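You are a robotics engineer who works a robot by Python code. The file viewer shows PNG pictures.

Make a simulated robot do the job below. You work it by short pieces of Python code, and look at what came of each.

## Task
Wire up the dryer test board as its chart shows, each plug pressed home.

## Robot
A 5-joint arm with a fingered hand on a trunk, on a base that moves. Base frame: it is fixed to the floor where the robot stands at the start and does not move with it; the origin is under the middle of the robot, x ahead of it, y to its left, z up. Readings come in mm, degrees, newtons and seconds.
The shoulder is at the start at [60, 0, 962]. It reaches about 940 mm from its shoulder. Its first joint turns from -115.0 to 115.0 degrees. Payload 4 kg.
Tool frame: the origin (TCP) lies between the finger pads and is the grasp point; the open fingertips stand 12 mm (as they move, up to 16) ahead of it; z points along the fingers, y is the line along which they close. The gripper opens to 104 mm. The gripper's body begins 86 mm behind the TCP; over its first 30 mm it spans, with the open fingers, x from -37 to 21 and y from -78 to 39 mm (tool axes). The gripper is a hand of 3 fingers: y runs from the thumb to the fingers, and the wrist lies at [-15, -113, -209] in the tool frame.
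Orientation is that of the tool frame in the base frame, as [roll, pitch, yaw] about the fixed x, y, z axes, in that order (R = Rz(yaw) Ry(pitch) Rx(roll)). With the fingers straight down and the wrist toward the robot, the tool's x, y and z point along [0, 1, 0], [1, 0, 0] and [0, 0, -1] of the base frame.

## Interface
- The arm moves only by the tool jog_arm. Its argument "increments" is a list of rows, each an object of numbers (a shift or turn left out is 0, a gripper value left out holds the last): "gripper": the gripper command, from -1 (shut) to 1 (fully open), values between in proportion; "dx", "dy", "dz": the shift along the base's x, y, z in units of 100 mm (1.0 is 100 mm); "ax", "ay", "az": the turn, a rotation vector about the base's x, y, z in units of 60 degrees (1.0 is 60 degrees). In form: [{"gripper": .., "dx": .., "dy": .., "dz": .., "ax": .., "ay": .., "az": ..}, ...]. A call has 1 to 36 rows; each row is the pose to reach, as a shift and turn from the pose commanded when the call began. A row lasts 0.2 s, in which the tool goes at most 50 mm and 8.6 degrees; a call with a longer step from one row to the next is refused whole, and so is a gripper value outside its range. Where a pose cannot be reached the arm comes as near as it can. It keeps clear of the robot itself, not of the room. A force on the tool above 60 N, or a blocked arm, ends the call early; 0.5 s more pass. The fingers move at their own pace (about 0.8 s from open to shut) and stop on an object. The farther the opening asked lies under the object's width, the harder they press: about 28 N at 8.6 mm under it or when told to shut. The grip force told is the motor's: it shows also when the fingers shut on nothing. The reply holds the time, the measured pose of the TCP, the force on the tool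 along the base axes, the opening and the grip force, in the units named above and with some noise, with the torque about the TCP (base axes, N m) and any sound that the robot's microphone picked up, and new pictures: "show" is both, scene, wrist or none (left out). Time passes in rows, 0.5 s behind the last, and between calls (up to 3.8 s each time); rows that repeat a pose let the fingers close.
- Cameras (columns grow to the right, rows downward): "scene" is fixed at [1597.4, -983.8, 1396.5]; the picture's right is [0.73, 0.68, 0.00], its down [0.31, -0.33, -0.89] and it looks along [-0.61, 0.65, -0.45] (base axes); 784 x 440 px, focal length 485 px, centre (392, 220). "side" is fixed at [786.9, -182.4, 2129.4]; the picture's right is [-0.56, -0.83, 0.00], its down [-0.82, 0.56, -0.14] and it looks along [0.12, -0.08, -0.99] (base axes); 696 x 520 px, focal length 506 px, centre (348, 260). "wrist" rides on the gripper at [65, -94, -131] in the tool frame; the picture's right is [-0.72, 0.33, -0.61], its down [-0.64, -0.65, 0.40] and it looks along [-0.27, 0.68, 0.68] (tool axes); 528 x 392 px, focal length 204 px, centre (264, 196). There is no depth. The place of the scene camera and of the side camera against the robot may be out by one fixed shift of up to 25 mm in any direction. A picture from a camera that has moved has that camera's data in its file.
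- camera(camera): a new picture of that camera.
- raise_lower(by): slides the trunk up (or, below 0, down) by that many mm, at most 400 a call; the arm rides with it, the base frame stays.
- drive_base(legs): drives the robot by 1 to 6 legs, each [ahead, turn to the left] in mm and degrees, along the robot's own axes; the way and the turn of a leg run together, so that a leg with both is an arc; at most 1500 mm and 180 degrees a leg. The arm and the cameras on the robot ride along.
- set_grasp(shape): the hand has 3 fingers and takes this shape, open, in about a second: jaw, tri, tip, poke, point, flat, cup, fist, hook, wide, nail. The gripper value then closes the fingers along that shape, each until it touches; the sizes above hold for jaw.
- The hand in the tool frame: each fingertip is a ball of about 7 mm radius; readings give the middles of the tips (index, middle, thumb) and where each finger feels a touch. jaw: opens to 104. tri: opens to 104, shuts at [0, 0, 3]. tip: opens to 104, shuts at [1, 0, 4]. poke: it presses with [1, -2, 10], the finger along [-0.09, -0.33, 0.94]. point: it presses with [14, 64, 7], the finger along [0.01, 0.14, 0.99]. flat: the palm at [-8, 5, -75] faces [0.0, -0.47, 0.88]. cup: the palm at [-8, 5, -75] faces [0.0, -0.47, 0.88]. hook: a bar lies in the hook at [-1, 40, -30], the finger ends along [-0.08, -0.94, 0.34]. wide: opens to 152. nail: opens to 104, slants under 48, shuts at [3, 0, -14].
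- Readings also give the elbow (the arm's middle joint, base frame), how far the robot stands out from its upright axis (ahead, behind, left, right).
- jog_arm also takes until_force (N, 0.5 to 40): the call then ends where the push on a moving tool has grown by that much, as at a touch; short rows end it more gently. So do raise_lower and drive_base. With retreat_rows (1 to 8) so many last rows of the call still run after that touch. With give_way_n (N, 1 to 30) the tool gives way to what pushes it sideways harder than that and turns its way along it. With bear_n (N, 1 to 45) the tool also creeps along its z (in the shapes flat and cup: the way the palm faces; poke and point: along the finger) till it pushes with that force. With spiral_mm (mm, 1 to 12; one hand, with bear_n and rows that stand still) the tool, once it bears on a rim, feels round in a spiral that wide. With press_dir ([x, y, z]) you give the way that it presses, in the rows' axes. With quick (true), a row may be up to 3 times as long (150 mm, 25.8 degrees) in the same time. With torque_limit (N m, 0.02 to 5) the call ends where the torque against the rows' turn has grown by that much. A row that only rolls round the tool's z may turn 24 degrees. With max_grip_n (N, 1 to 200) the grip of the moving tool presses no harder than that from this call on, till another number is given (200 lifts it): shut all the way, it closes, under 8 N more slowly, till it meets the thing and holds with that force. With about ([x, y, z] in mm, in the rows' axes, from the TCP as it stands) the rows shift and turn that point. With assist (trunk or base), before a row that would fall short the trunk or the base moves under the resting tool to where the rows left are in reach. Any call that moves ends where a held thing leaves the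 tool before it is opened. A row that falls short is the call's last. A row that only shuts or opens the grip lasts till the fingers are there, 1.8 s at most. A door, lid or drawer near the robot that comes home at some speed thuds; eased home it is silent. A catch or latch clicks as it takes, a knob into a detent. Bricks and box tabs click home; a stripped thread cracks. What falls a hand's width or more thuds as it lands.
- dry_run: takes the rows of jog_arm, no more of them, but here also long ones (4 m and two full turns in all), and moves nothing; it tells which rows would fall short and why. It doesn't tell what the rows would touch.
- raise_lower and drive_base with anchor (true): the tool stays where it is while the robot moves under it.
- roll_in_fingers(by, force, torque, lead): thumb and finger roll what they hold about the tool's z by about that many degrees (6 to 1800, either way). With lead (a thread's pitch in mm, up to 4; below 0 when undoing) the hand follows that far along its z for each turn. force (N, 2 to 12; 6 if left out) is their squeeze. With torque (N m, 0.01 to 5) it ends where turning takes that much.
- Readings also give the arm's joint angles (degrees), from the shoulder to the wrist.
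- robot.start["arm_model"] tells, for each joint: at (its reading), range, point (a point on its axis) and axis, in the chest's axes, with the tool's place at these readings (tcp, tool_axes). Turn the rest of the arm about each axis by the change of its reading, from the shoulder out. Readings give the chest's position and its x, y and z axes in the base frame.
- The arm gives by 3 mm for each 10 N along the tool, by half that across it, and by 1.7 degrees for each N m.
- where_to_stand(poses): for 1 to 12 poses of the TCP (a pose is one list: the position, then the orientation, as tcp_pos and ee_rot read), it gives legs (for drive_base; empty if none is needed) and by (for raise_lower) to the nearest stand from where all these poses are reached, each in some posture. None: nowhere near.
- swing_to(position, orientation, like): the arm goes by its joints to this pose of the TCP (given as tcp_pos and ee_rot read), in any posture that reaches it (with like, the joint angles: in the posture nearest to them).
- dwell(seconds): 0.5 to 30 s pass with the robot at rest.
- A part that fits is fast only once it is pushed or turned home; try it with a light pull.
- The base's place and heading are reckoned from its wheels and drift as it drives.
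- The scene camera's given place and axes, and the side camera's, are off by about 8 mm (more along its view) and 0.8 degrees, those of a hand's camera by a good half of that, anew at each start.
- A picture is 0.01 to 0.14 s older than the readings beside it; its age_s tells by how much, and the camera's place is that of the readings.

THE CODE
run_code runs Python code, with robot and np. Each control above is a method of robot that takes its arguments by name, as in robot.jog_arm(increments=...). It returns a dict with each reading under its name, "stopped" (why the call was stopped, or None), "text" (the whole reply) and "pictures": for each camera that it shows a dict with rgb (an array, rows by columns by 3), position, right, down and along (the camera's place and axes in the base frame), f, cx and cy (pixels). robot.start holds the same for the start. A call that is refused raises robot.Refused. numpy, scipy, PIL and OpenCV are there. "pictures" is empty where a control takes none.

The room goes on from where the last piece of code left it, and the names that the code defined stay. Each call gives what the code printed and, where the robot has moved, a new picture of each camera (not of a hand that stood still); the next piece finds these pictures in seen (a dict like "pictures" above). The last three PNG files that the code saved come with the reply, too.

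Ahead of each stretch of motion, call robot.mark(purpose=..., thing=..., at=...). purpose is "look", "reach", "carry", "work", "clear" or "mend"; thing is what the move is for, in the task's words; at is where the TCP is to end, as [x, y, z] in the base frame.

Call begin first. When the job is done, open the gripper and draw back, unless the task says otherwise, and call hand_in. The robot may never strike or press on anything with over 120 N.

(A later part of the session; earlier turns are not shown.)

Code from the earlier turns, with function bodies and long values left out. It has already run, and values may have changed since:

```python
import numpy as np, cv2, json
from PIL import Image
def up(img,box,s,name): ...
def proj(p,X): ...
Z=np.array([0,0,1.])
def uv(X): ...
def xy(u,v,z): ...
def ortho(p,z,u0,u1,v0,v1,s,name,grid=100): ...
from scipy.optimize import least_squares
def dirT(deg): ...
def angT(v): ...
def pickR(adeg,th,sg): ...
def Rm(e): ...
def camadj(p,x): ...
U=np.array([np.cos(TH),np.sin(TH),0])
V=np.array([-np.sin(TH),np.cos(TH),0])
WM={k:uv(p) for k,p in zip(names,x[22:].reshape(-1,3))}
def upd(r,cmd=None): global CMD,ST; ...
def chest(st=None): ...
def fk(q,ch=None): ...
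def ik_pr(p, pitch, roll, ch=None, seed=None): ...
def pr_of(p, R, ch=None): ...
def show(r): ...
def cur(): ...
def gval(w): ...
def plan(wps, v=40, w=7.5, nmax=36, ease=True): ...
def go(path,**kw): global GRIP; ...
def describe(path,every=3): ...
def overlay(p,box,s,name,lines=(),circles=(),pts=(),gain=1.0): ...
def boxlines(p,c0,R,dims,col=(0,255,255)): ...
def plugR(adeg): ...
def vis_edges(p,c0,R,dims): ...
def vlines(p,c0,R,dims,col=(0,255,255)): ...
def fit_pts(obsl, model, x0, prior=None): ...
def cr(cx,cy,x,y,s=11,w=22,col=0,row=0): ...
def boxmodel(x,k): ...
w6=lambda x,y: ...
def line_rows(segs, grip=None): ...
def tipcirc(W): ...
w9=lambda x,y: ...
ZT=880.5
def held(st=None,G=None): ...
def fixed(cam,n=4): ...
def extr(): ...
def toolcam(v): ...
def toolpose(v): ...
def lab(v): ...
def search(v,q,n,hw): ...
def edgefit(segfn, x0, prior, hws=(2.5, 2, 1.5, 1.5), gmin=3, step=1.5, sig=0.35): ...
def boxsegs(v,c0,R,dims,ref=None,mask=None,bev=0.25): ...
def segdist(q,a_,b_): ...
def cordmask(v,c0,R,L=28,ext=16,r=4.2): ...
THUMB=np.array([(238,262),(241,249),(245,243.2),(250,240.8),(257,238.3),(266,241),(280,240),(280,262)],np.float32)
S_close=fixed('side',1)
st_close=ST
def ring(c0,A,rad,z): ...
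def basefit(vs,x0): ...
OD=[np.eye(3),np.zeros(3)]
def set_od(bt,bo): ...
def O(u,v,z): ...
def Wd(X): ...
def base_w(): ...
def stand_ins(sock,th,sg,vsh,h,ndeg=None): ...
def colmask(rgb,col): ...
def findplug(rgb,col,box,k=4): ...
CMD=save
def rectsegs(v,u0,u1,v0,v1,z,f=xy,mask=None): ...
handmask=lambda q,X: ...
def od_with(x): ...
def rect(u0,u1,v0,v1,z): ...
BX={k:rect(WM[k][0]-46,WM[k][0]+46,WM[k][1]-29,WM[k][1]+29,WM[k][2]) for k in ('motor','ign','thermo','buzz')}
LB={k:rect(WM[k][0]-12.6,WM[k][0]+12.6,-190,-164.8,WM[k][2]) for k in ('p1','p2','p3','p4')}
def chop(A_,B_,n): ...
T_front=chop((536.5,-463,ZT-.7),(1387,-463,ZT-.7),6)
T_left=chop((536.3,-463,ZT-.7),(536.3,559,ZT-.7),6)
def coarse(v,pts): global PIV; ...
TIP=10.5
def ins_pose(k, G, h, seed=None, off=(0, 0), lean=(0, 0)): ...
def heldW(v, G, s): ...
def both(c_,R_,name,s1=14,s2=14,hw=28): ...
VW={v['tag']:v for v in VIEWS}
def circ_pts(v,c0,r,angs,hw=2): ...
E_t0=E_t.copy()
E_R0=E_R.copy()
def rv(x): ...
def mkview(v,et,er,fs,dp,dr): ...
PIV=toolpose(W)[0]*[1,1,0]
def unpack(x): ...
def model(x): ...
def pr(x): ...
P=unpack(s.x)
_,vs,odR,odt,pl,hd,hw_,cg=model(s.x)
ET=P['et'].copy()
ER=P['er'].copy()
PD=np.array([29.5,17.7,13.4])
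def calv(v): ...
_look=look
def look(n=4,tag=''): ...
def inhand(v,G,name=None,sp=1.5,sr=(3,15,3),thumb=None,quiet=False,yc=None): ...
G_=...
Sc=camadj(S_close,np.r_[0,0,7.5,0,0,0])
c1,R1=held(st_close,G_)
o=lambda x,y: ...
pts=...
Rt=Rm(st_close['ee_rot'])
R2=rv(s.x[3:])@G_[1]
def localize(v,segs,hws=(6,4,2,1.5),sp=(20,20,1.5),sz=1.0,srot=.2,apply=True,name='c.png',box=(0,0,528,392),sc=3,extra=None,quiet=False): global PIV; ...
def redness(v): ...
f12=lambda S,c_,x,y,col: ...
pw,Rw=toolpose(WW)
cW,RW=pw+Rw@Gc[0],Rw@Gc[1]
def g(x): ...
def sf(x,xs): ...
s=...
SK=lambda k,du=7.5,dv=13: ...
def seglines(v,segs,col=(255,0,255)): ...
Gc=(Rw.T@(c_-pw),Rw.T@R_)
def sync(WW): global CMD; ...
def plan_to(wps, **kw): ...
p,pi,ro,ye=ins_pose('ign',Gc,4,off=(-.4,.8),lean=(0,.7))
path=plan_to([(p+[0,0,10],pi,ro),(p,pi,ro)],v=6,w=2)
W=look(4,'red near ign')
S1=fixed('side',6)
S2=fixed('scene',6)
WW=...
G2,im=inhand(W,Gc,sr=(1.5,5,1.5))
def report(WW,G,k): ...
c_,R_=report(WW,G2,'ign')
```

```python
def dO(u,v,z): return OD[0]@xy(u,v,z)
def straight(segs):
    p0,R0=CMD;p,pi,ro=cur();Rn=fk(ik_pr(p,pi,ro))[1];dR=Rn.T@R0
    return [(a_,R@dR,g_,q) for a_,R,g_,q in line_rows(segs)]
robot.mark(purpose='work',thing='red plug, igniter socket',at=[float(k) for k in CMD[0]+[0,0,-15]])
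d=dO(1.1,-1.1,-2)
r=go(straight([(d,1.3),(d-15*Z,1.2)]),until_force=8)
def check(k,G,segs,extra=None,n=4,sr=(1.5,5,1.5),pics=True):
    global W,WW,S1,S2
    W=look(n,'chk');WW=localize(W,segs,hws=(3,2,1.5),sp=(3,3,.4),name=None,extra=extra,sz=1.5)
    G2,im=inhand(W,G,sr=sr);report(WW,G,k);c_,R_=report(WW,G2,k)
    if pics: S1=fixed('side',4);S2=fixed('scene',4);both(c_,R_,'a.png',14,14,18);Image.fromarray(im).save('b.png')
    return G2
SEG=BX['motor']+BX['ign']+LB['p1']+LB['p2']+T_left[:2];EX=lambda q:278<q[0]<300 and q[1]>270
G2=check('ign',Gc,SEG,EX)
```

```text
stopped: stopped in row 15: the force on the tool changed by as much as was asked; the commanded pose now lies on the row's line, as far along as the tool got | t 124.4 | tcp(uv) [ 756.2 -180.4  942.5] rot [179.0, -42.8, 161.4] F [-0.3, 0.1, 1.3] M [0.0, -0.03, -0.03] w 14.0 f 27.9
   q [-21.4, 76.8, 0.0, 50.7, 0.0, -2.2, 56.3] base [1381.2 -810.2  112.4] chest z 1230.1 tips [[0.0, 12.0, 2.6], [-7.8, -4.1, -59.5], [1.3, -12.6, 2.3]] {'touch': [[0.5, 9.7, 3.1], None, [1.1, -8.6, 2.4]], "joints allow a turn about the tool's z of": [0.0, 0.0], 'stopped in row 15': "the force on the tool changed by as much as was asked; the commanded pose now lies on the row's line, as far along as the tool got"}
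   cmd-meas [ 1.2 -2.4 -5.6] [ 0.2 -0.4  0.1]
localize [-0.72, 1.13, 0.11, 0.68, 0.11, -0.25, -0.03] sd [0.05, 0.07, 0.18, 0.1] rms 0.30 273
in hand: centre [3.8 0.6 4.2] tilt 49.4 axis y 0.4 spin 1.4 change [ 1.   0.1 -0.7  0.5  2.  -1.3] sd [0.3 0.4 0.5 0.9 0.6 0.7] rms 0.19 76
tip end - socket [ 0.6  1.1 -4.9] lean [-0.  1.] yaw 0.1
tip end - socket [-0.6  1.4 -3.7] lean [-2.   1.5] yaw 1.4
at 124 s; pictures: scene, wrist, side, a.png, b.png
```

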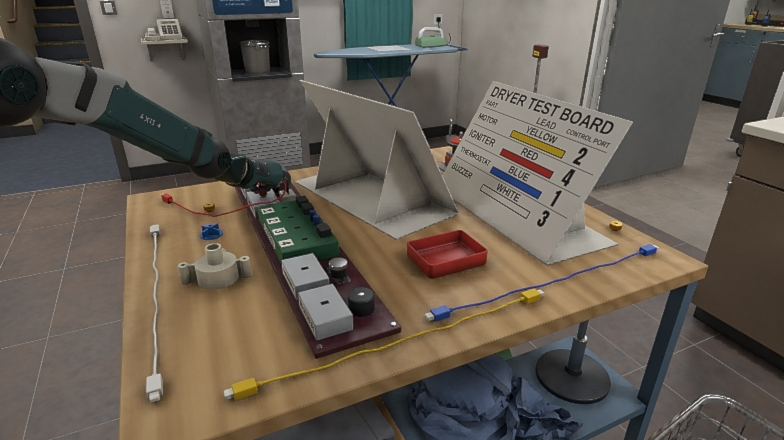

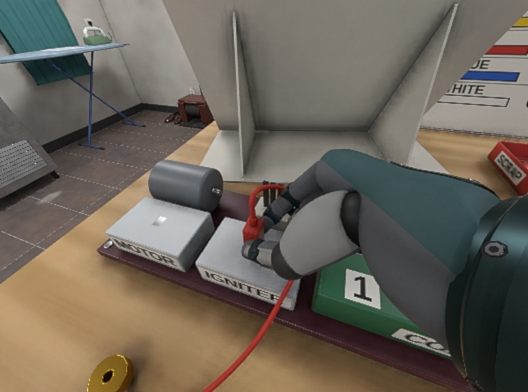

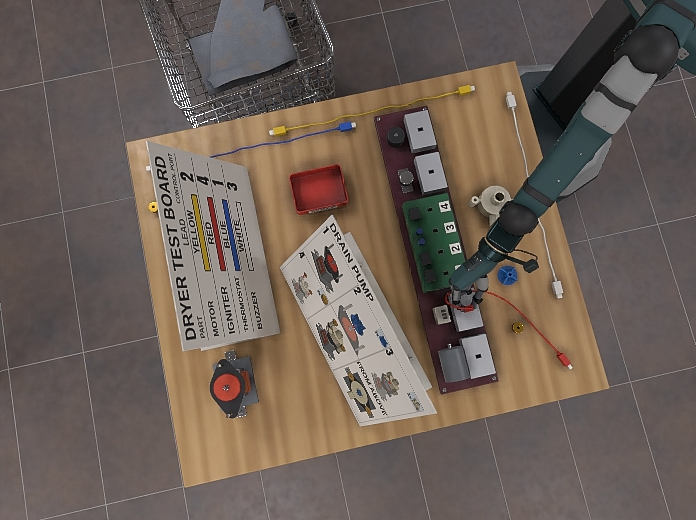

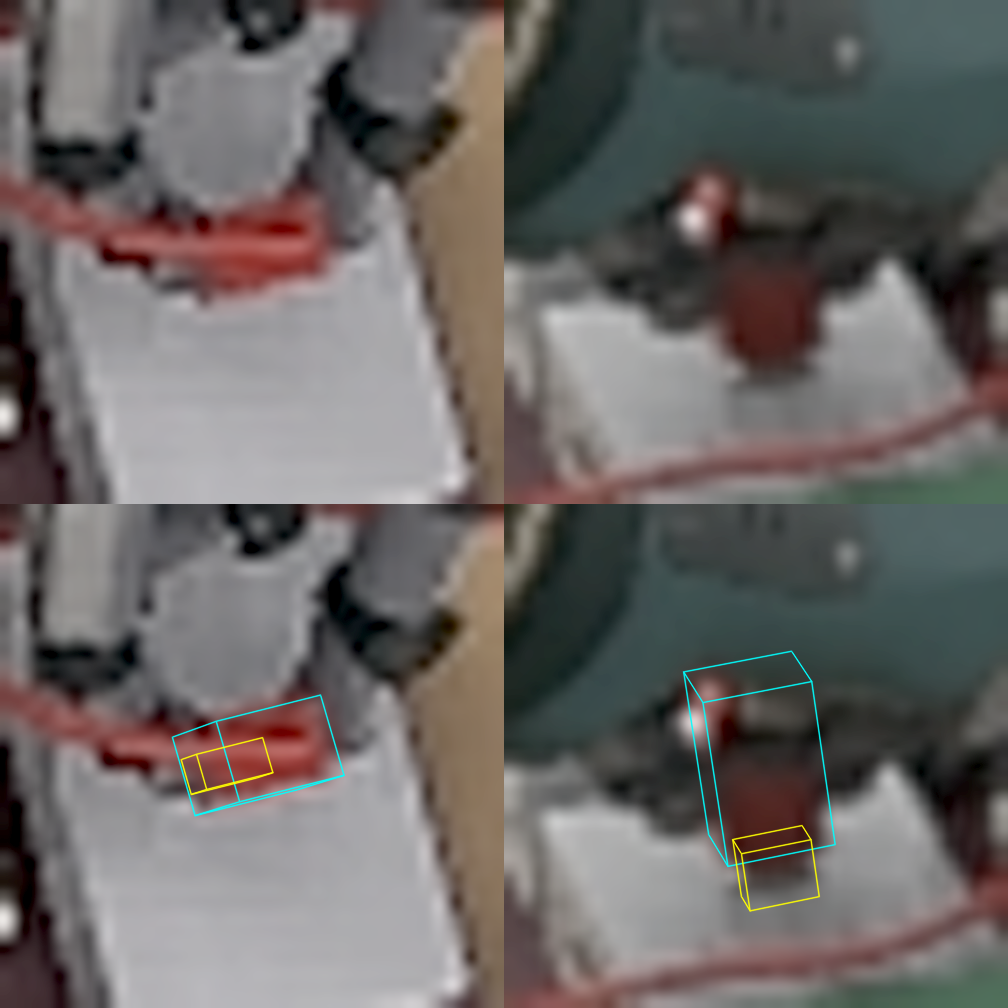

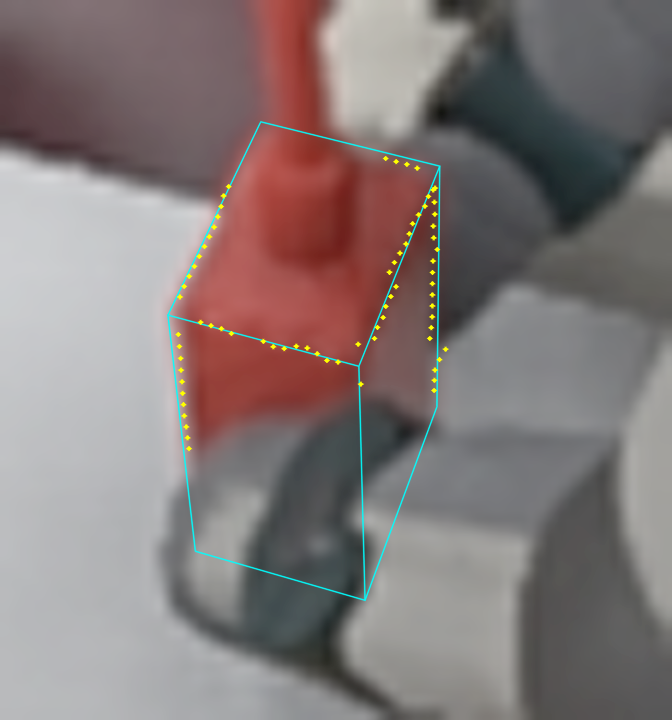

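```python
Gc=G2
r=go(straight([(dO(-.4,0,-17),1.3)]),until_force=22);print(r['text'])
G2=check('ign',Gc,SEG,EX)
```

```text
stopped: None | t 127.4 | tcp(uv) [ 755.  -181.   935.7] rot [178.2, -43.3, 162.0] F [0.9, -2.8, 17.2] M [0.06, 0.0, -0.01] w 14.0 f 28.1
   q [-21.4, 78.3, 0.0, 49.4, 0.0, -3.0, 56.3] base [1382.6 -811.8  112.4] chest z 1231.6 tips [[0.0, 12.0, 2.6], [-7.8, -4.1, -59.5], [1.3, -12.6, 2.3]] {'touch': [[1.3, 10.3, 3.3], None, [1.3, -7.6, 1.7]], "joints allow a turn about the tool's z of": [0.0, 0.0], 'heard': 'snap'}
   cmd-meas [  0.7   0.6 -10.2] [-0.6 -0.5 -0. ]
time: 127.4
tcp_pos: [637.7, -442.9, 935.7]
ee_rot: [178.2, -43.3, 162.0]
wrist_force: [0.9, -2.8, 17.2]
moment: [0.06, 0.0, -0.01]
grip_width: 14.0
finger_force: 28.1
shape: tip
fingertips: [[0.0, 12.0, 2.6], [-7.8, -4.1, -59.5], [1.3, -12.6, 2.3]]
touch: [[1.3, 10.3, 3.3], -, [1.3, -7.6, 1.7]]
joint angles: [-21.4, 78.3, 0.0, 49.4, 0.0, -3.0, 56.3]
elbow: [862.0, -886.0, 1261.2]
joints allow a turn about the tool's z of: [0.0, 0.0]
trunk travel left (down, up): [-743.0, 247.0]
robot x, y, heading: [991.9, -1260.0, 91.1]
stands out: [854.0, 286.0, 359.0, 326.0]
chest position: [993.3, -1258.5, 1231.6]
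chest axes: [[-0.0188, 0.9998, 0.0019], [-0.9998, -0.0188, 0.0006], [0.0006, -0.0019, 1.0]]
heard: snap
localize [0.15, -0.47, 0.05, 2.71, 0.19, -0.35, -0.01] sd [0.06, 0.07, 0.18, 0.11] rms 0.30 267
in hand: centre [4.2 1.1 4.1] tilt 47.5 axis y 0.1 spin 0.5 change [ 0.4  0.4 -0.  -0.4 -1.9  0.9] sd [0.2 0.3 0.4 0.8 0.6 0.6] rms 0.14 83
tip end - socket [ -1.3   1.3 -10. ] lean [-2.5  1.9] yaw 1.4
tip end - socket [-0.8  1.6 -9.7] lean [-0.6  1.6] yaw 0.5
at 127 s; pictures: scene, wrist, side, a.png, b.png
```

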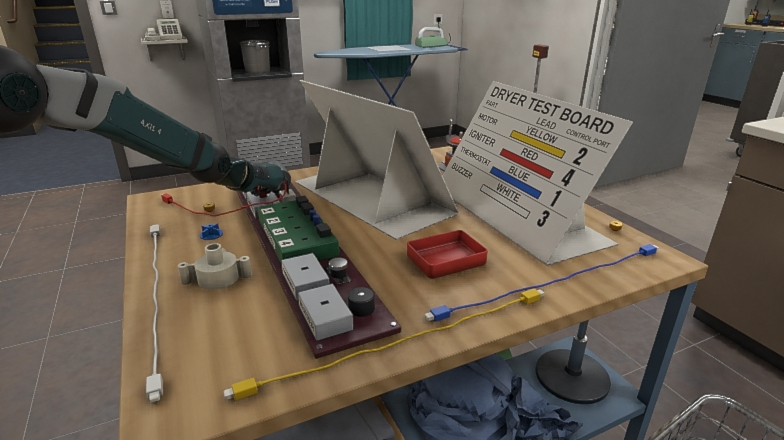

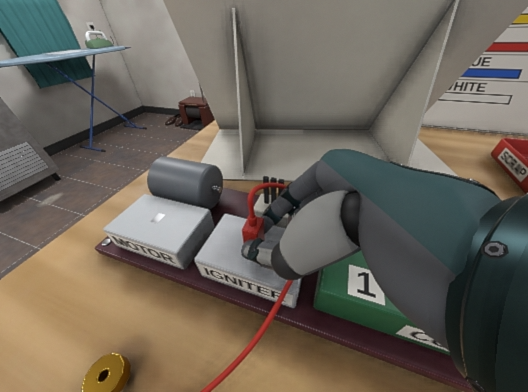

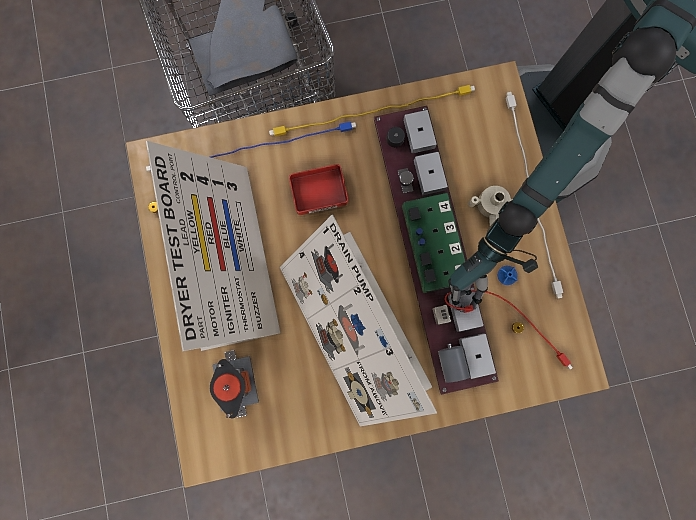

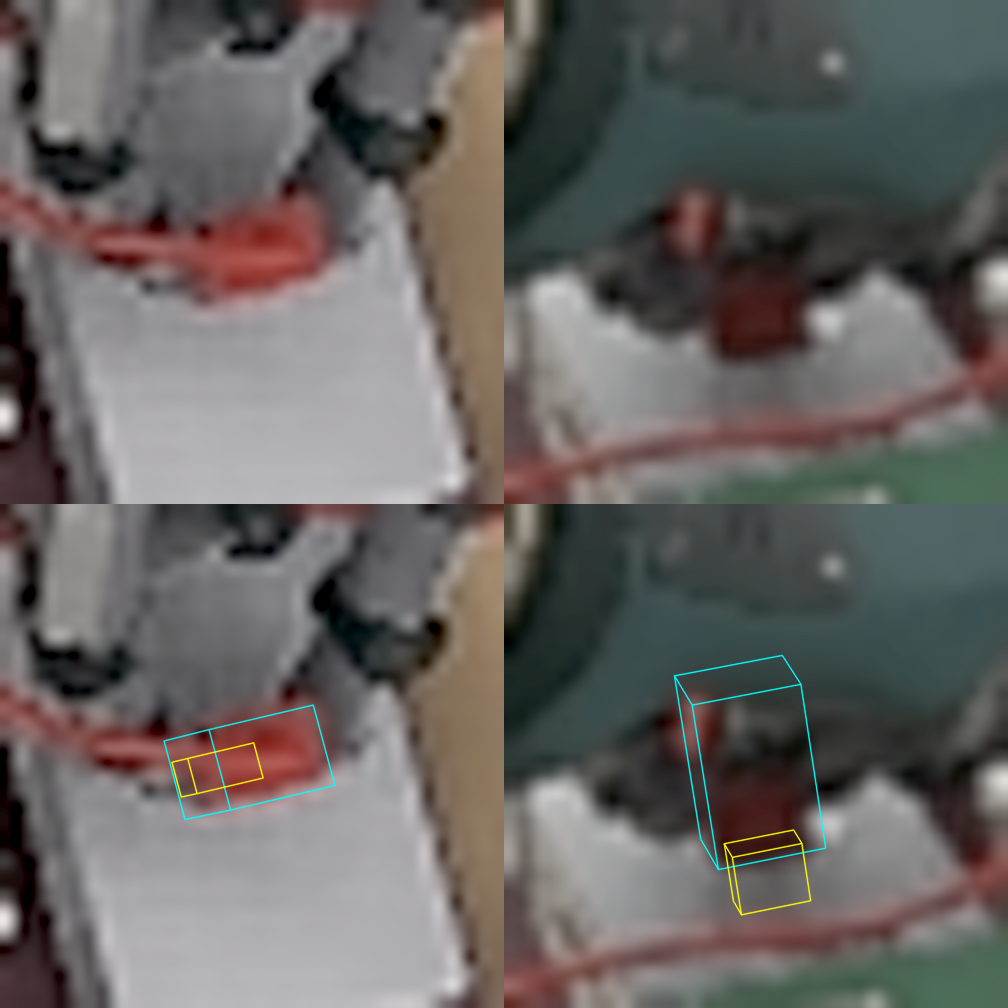

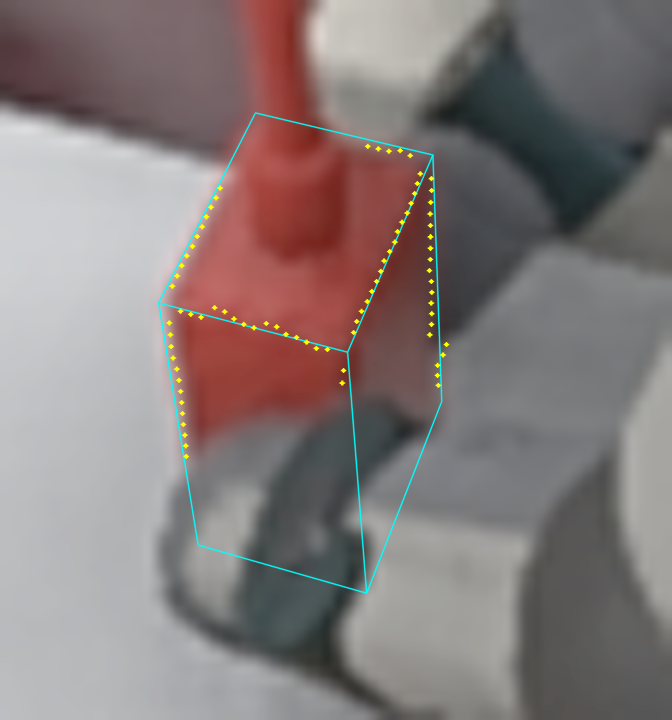

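```python
Gc=G2
d=dO(0,0,12.3)
r=go(straight([(d,3),(d,3),(d,3)]))
G2=check('ign',Gc,SEG,EX,pics=False)
up(seen['side']['rgb'],(420,270,600,390),7,'a.png')
```

```text
stopped: None | t 128.9 | tcp(uv) [ 754.7 -180.2  939.2] rot [178.8, -42.9, 161.7] F [-1.7, 0.8, 2.1] M [0.02, -0.02, -0.03] w 14.0 f 28.0
   q [-21.4, 77.5, 0.0, 50.1, 0.0, -2.4, 56.3] base [1380.8 -812.1  112.4] chest z 1230.0 tips [[0.0, 12.0, 2.6], [-7.8, -4.1, -59.5], [-0.6, -13.6, 2.2]] {'mean force': [-1.18, 0.55, 2.34], 'touch': [[0.8, 10.2, 3.1], None, [0.5, -8.7, 2.9]], "joints allow a turn about the tool's z of": [0.0, 0.0]}
   cmd-meas [ 1.1 -0.2 -1.4] [-0.1 -0.1 -0.1]
localize [-0.26, 0.12, 0.0, 1.23, 0.23, -0.19, -0.0] sd [0.05, 0.07, 0.18, 0.11] rms 0.30 265
in hand: centre [3.2 0.7 4.8] tilt 47.6 axis y 0.8 spin 1.1 change [-1.  -0.4  0.7 -0.1  0.1 -0.9] sd [0.3 0.4 0.5 0.9 0.6 0.7] rms 0.17 75
tip end - socket [-0.6  1.4 -8.4] lean [-0.1  1.2] yaw 0.6
tip end - socket [-0.4  1.3 -9.5] lean [-0.2  1.9] yaw 1.1
at 129 s; pictures: scene, wrist, side, a.png
```

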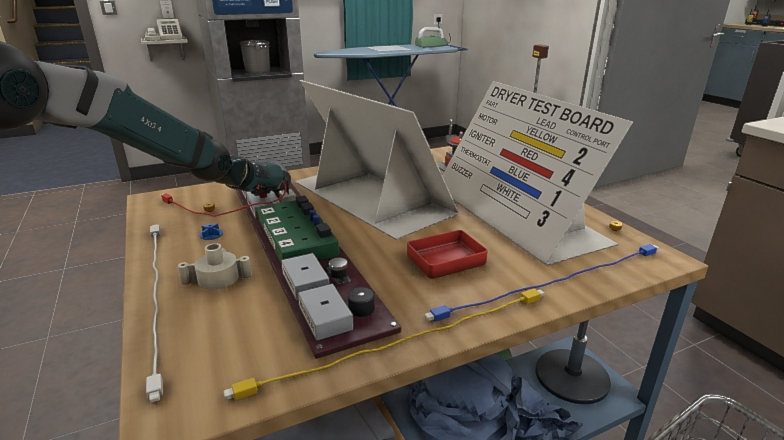

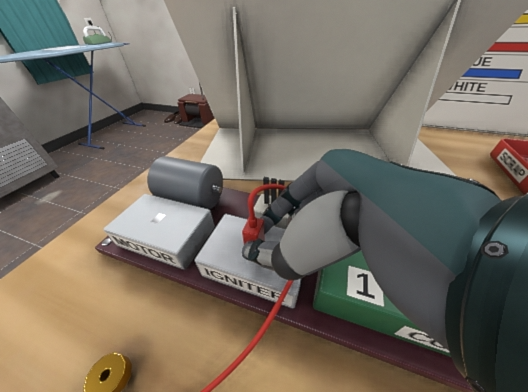

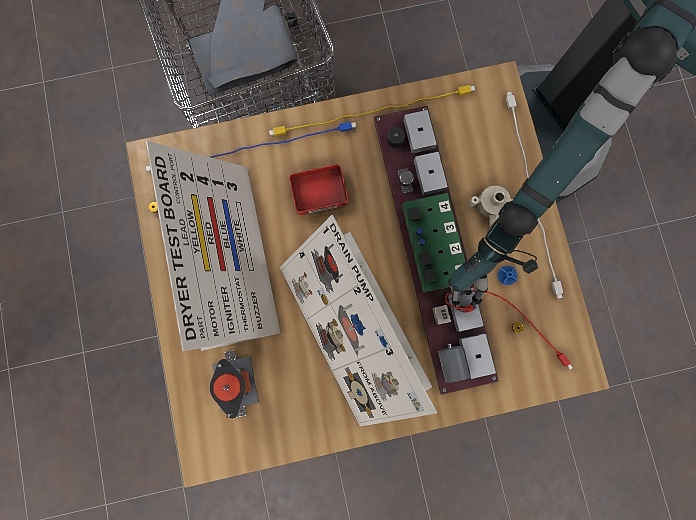

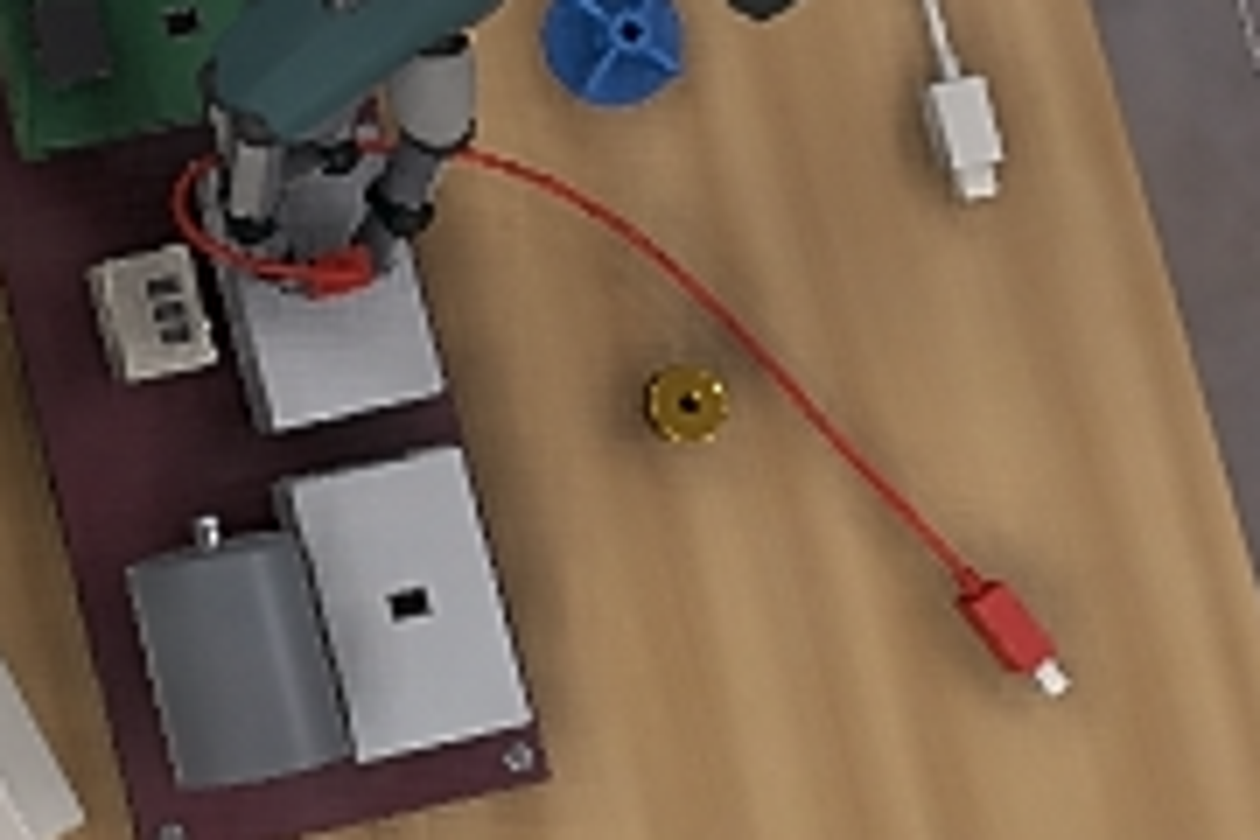

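```python
d=dO(0,0,3.6)
r=go(straight([(d,2),(d,3),(d,3)]))
G2=check('ign',G2,SEG,EX,pics=False)
```

```text
stopped: None | t 129.8 | tcp(uv) [ 755.4 -182.   939.7] rot [178.9, -42.7, 161.6] F [-0.9, -0.2, -4.8] M [-0.02, 0.04, -0.04] w 13.8 f 28.4
   q [-21.5, 77.3, 0.0, 50.3, 0.0, -2.1, 56.4] base [1381.1 -809.7  112.4] chest z 1230.3 tips [[0.0, 12.0, 2.6], [-7.8, -4.1, -59.5], [-0.6, -13.6, 2.2]] {'mean force': [-1.96, -0.34, -3.98], 'touch': [[1.6, 9.9, 2.8], None, [-0.2, -7.9, 1.9]], "joints allow a turn about the tool's z of": [0.0, 0.0]}
   cmd-meas [0.4 1.6 1.7] [-0.1  0.1 -0.1]
localize [1.39, 0.66, -0.09, 1.54, 0.22, -0.2, 0.02] sd [0.05, 0.07, 0.18, 0.11] rms 0.32 271
in hand: centre [2.2 0.8 5.4] tilt 47.8 axis y 1.5 spin 1.8 change [-0.9  0.2  0.6 -0.   0.1 -0.9] sd [0.3 0.4 0.5 0.9 0.6 0.7] rms 0.19 74
tip end - socket [-0.6  1.3 -8.7] lean [-0.2  1.7] yaw 1.1
tip end - socket [-0.4  1.8 -9.8] lean [-0.3  2.4] yaw 1.8
at 130 s; pictures: scene, wrist, side
```

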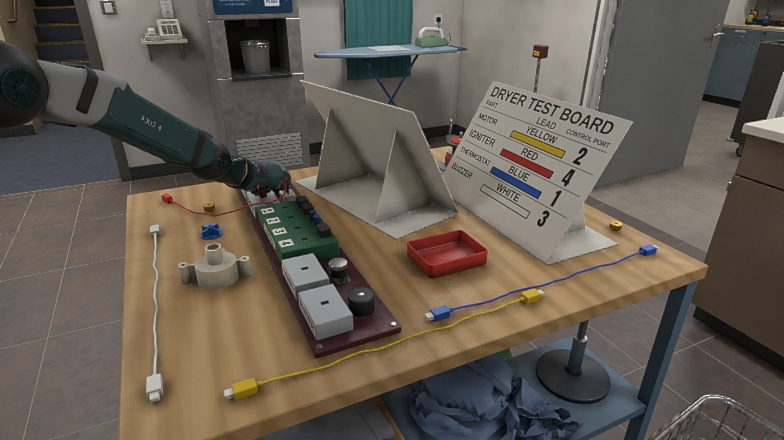

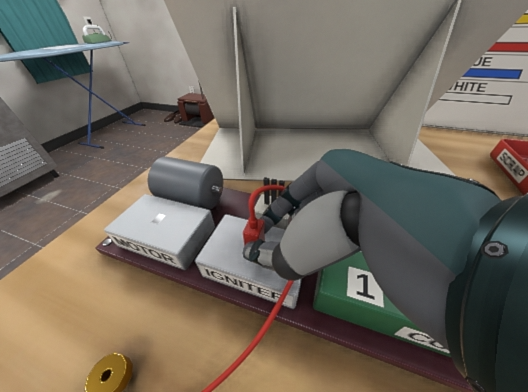

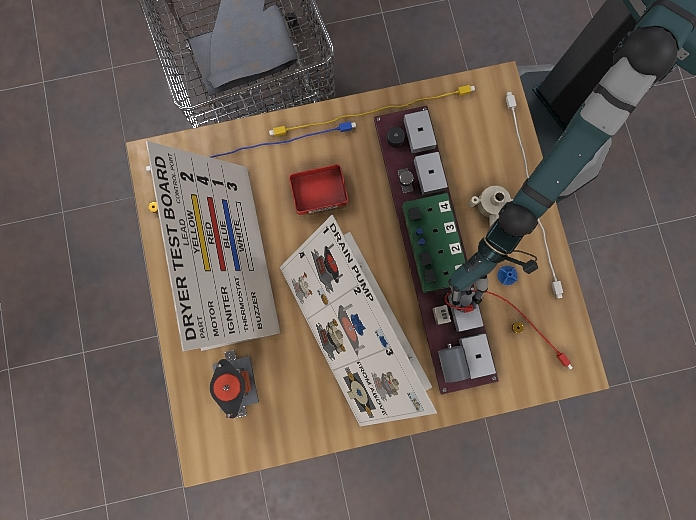

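```python
zt=CMD[1][:,2]
robot.mark(purpose='clear',thing='red plug, igniter socket',at=[float(k) for k in CMD[0]-95*zt])
d=dO(0,0,-2)
r=go(straight([(d,3,gval(16)),(d,3,gval(28)),(d,3,gval(30)),(d-20*zt,10),(d-95*zt,20,gval(38))]))
W=look(4,'after ign');S1=fixed('side',6);S2=fixed('scene',6)
i1=ortho(S1,887,520,920,-480,-80,2,None);i2=overlay(S2,(140,140,300,250),7,None)
Image.fromarray(i1).save('a.png');Image.fromarray(i2).save('b.png')
```

```text
stopped: None | t 132.5 | tcp(uv) [ 820.3 -180.6 1009. ] rot [178.6, -42.8, 158.4] F [0.9, -0.2, -0.3] M [0.0, -0.02, 0.0] w 34.1 f 0.0
   q [-18.0, 60.4, 0.0, 72.6, 0.0, -7.9, 56.1] base [1381.5 -809.9  112.4] chest z 1230.4 tips [[-0.1, 26.1, 4.8], [-8.8, -2.8, -48.1], [-0.4, -25.5, 3.3]] {"joints allow a turn about the tool's z of": [0.0, 0.0]}
   cmd-meas [-0.   1.6  0.1] [-0.3  0.  -0.2]
at 132 s; pictures: scene, wrist, side, a.png, b.png
```

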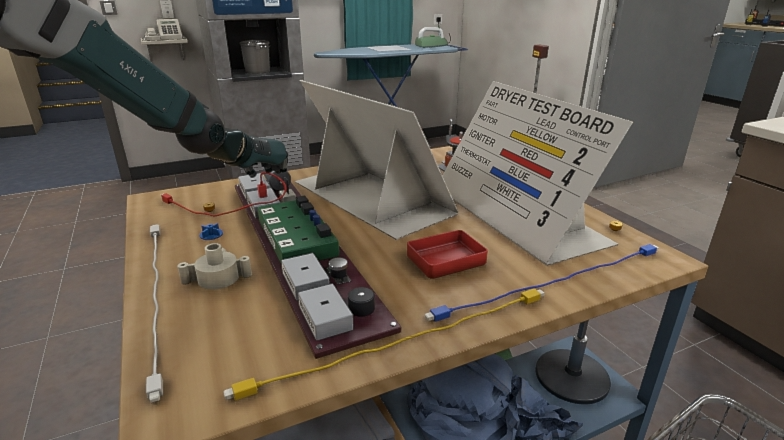

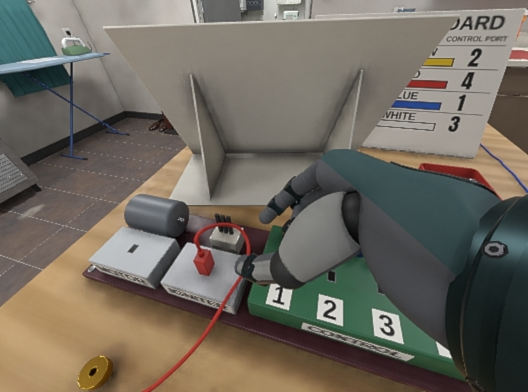

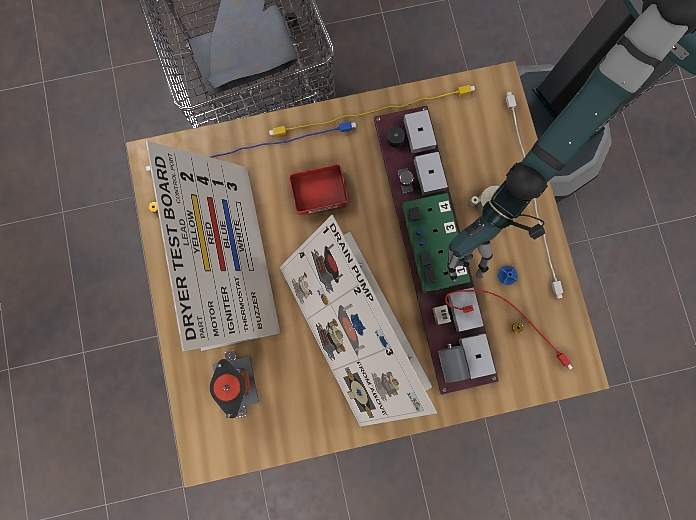

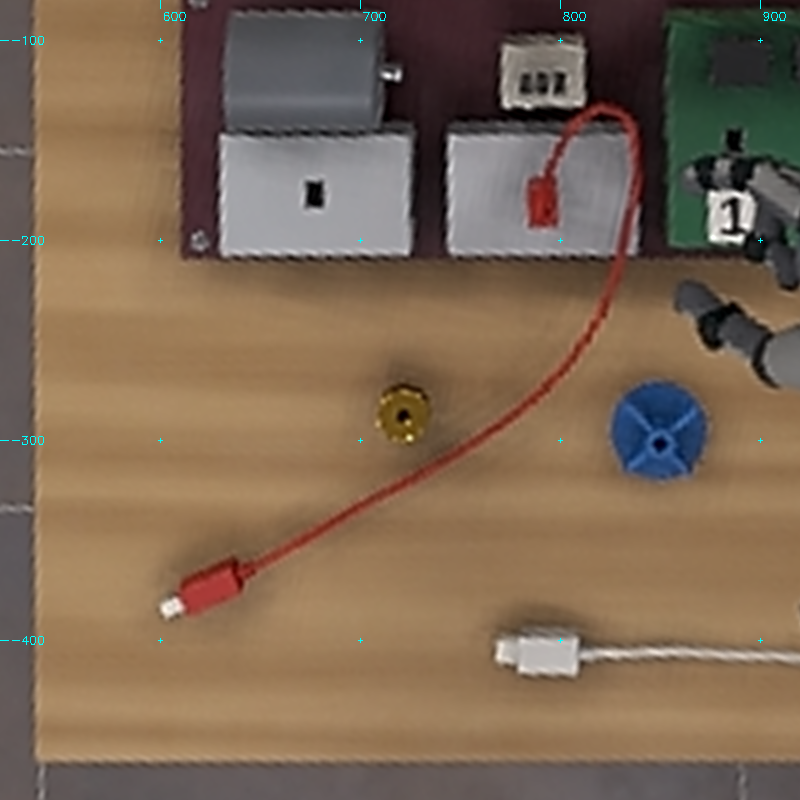

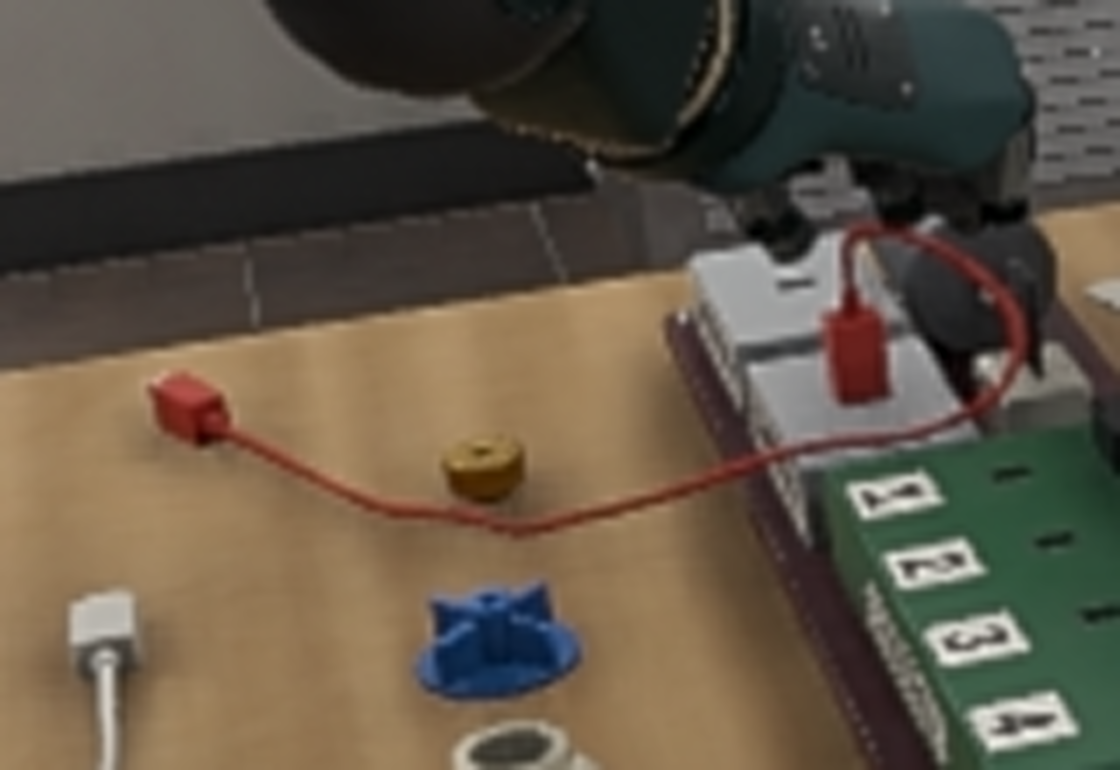

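```python
def lieR(adeg,side):
    R=plugR(adeg);return R@rv([90,0,0]) if side else R
def fit_lying(views,u,v,adeg,side,name='a.png',hws=(2,1.5,1.2),sp=5,roll=False,masks=None,sc=14,hw=18):
    zc=ZT+(PD[1] if side else PD[2])/2
    g=lambda x:(xy(x[0],x[1],zc+x[3]),lieR(x[2],side)@rv([x[4],x[5],0]),PD)
    def sf(x,xs):
        out=[]
        for i,vw in enumerate(views):
            cm=cordmask(vw,*g(xs)[:2]);m2=handmask if vw['f']<300 else (lambda q,X:False)
            out+=boxsegs(vw,*g(x),ref=g(xs),mask=lambda q,X,cm=cm,m2=m2:cm(q,X) or (masks[i](q) if masks and masks[i] else m2(q,X)))
        return out
    s=edgefit(sf,[u,v,adeg,0,0,0],lambda x:[(x[0]-u)/sp,(x[1]-v)/sp,(x[2]-adeg)/10,x[3]/(2 if roll else .5),x[4]/(15 if roll else .5),x[5]/(5 if roll else .5)],hws=hws,step=1)
    print('lying',s.x,'sd',s.sd,'rms %.2f'%s.rms,len(s.M));c_,R_,_=g(s.x);ims=[]
    for vw in views:
        q=proj(vw,c_).round();h=hw if vw['f']>300 else 2*hw
        ims.append(np.vstack([overlay(vw,(*(q-h),*(q+h)),sc*hw//h,None,L,gain=1.4) for L in ([],vlines(vw,c_,R_,PD)+vlines(vw,c_+R_[:,0]*(PD[0]/2+TIP/2),R_,(TIP,11,6.5),(255,255,0)))]))
    if name: Image.fromarray(np.hstack(ims)).save(name)
    return s.x,c_,R_
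x,c_,R_=fit_lying([S1,S2],625,-373,208,True)
WW=localize(W,BX['motor']+LB['p1']+LB['p2']+LB['p3']+T_left[:2],hws=(3,2,1.5),sp=(3,3,.4),name=None);print(base_w())
for th in (33,36,40,44):
    R=OD[0]@pickR(x[2],th,-1);p=O(x[0],x[1],892)
    for zc in (1080,1130):
        ch=(chest()[0]*[1,1,0]+zc*Z,chest()[1]);pi,ro,e=pr_of(p,R,ch);print(th,zc,ik_pr(p,pi,ro,ch),e)
for th in (32,36,40):
    print(th,stand_ins(WM['p4'],th,-1,-750,110,90),stand_ins(WM['p4'],th,-1,-700,130,90))
```

```text
lying [ 625.9 -371.5  204.2    0.6    0.1   -0. ] sd [0.2 0.1 0.9 0.2 0.5 0.5] rms 0.19 92
localize [-1.76, 1.0, 0.46, 2.03, 0.63, -0.24, -0.11] sd [0.1, 0.19, 0.18, 0.13] rms 0.34 231
[1394.  -826.2  109.8]
33 1080 [-39.8  72.5   0.   37.7   0.   21.8  46.9] [ 0.2 -0.1 -0.3]
33 1130 [-39.8  78.1   0.   35.    0.   18.9  46.9] [ 0.2 -0.1 -0.3]
36 1080 [-39.8  71.1   0.   41.6   0.   17.6  48.7] [ 1.1 -0.6 -1.5]
36 1130 [-39.8  76.6   0.   39.    0.   14.7  48.7] [ 1.1 -0.6 -1.5]
40 1080 [-39.8  69.6   0.   46.    0.   12.2  51.2] [ 2.2 -1.2 -3.2]
40 1130 [-39.8  75.2   0.   43.4   0.    9.3  51.2] [ 2.2 -1.2 -3.2]
44 1080 [-39.7  68.5   0.   49.8   0.    7.   53.8] [ 3.1 -1.7 -4.9]
44 1130 [-39.7  74.2   0.   47.    0.    4.1  53.8] [ 3.1 -1.7 -4.9]
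32 (array([1565.1, -806.4,  110. ]), np.float64(588.0353683334)) (array([1538.7, -746. ,  130. ]), np.float64(521.1474822004303))
36 (array([1592.4, -806.4,  110. ]), np.float64(613.0759628808746)) (array([1563.8, -746. ,  130. ]), np.float64(544.7454824830963))
40 (array([1625.5, -806.4,  110. ]), np.float64(643.0682226989595)) (array([1594.3, -746. ,  130. ]), np.float64(572.9309733993543))
at 132 s; pictures: a.png
```

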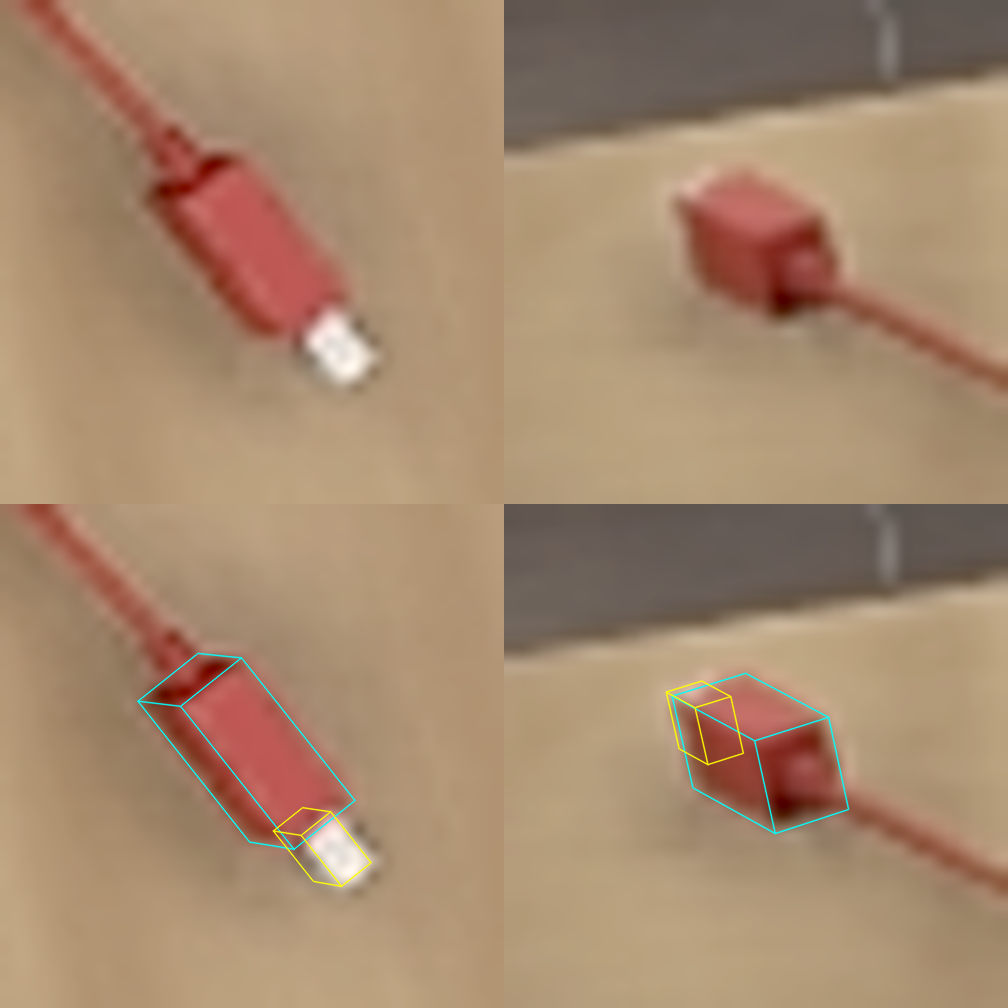

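```python
PINCH=np.array([.4,0,3.2])
def pick_pose(u,v,adeg,th,sg,side,back=0.0,zt=None,ch=None):
    R=OD[0]@pickR(adeg,th,sg);c_=O(u,v,(ZT+8.6) if zt is None else zt)-back*(OD[0]@dirT(adeg));p=c_-R@PINCH;pi,ro,e=pr_of(p,R,ch);return p,pi,ro,e
PL=x.copy();p,pi,ro,e=pick_pose(*PL[:3],38,-1,True,zt=ZT+9);print(Wd(p),pi,ro,e)
robot.mark(purpose='reach',thing='red lead, second plug',at=[float(k) for k in p])
sync(WW)
path=plan([(O(770,-270,1050),36,53,gval(34)),(p+145*Z,pi,ro,gval(34))],v=40,w=6);describe(path)
r=go(path)
r=upd(robot.raise_lower(by=-110));show(r)
W=look(4,'redB pre');WW=localize(W,BX['motor']+T_front[:1]+T_left[:2],hws=(4,2,1.5),sp=(3,3,.4),name='c.png',sz=1.5,sc=2)
x,c_,R_=fit_lying([WW],*PL[:3],True,hws=(4,2,1.5))
```

```text
[ 628.  -370.5  891.8] 39.05592611885056 49.825137090920826 [ 1.8 -0.9 -2.4]
9 rows; all in range: True
[ 809.7 -194.6 1019.1] wrist [ 963.9 -310.6 1159.3] cam [ 851.7 -292.3 1156.6] q [-19.4  58.8  74.3  -8.4  55.4] g -0.28
[ 735.1 -280.5 1049.1] wrist [ 901.1 -370.5 1194.8] cam [ 787.7 -371.4 1187.7] q [-27.7  55.4  74.3  -3.7  53.1] g -0.35
[ 644.3 -356.4 1045.1] wrist [ 816.2 -418.8 1198.2] cam [ 705.  -438.5 1185.8] q [-36.   62.3  59.9   5.8  50.8] g -0.35
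[ 595.8 -389.2 1035.9] wrist [ 768.2 -439.1 1193. ] cam [ 659.  -467.  1177.9] q [-39.7  70.4  44.6  14.1  49.8] g -0.35
stopped: None | t 134.8 | tcp(uv) [ 595.4 -388.3 1033.7] rot [179.8, -36.1, -177.4] F [0.2, -0.6, -0.8] M [-0.04, 0.01, 0.01] w 33.4 f 0.2
   q [-39.5, 71.4, 0.0, 42.4, 0.0, 16.4, 50.4] base [1381.7 -810.   112.4] chest z 1230.4 tips [[-0.3, 25.7, 4.0], [-8.8, -2.8, -48.1], [-0.4, -25.5, 3.3]] {"joints allow a turn about the tool's z of": [0.0, 0.0]}
   cmd-meas [ 0.4 -0.9  2.2] [0.8 0.7 0.6]
stopped: None | t 136.7 | tcp(uv) [ 593.9 -389.1  925.5] rot [179.9, -36.3, -177.2] F [0.3, 0.5, -0.6] M [0.02, 0.02, 0.02] w 33.4 f 0.1
   q [-39.6, 71.1, 0.0, 42.7, 0.0, 16.3, 50.4] base [1380.3 -810.2  112.4] chest z 1118.1 tips [[-0.3, 25.7, 4.0], [-8.8, -2.8, -48.1], [-0.4, -25.5, 3.3]] {}
localize [-2.73, 1.93, -0.84, -0.5, -0.09, 0.02, 0.21] sd [1.15, 0.15, 0.19, 1.4] rms 0.13 114
lying [ 624.9 -370.3  207.6    0.     0.     0. ] sd [1.  0.9 5.9 0.5 0.5 0.5] rms 0.15 12
at 137 s; pictures: scene, wrist, side, c.png, a.png
```

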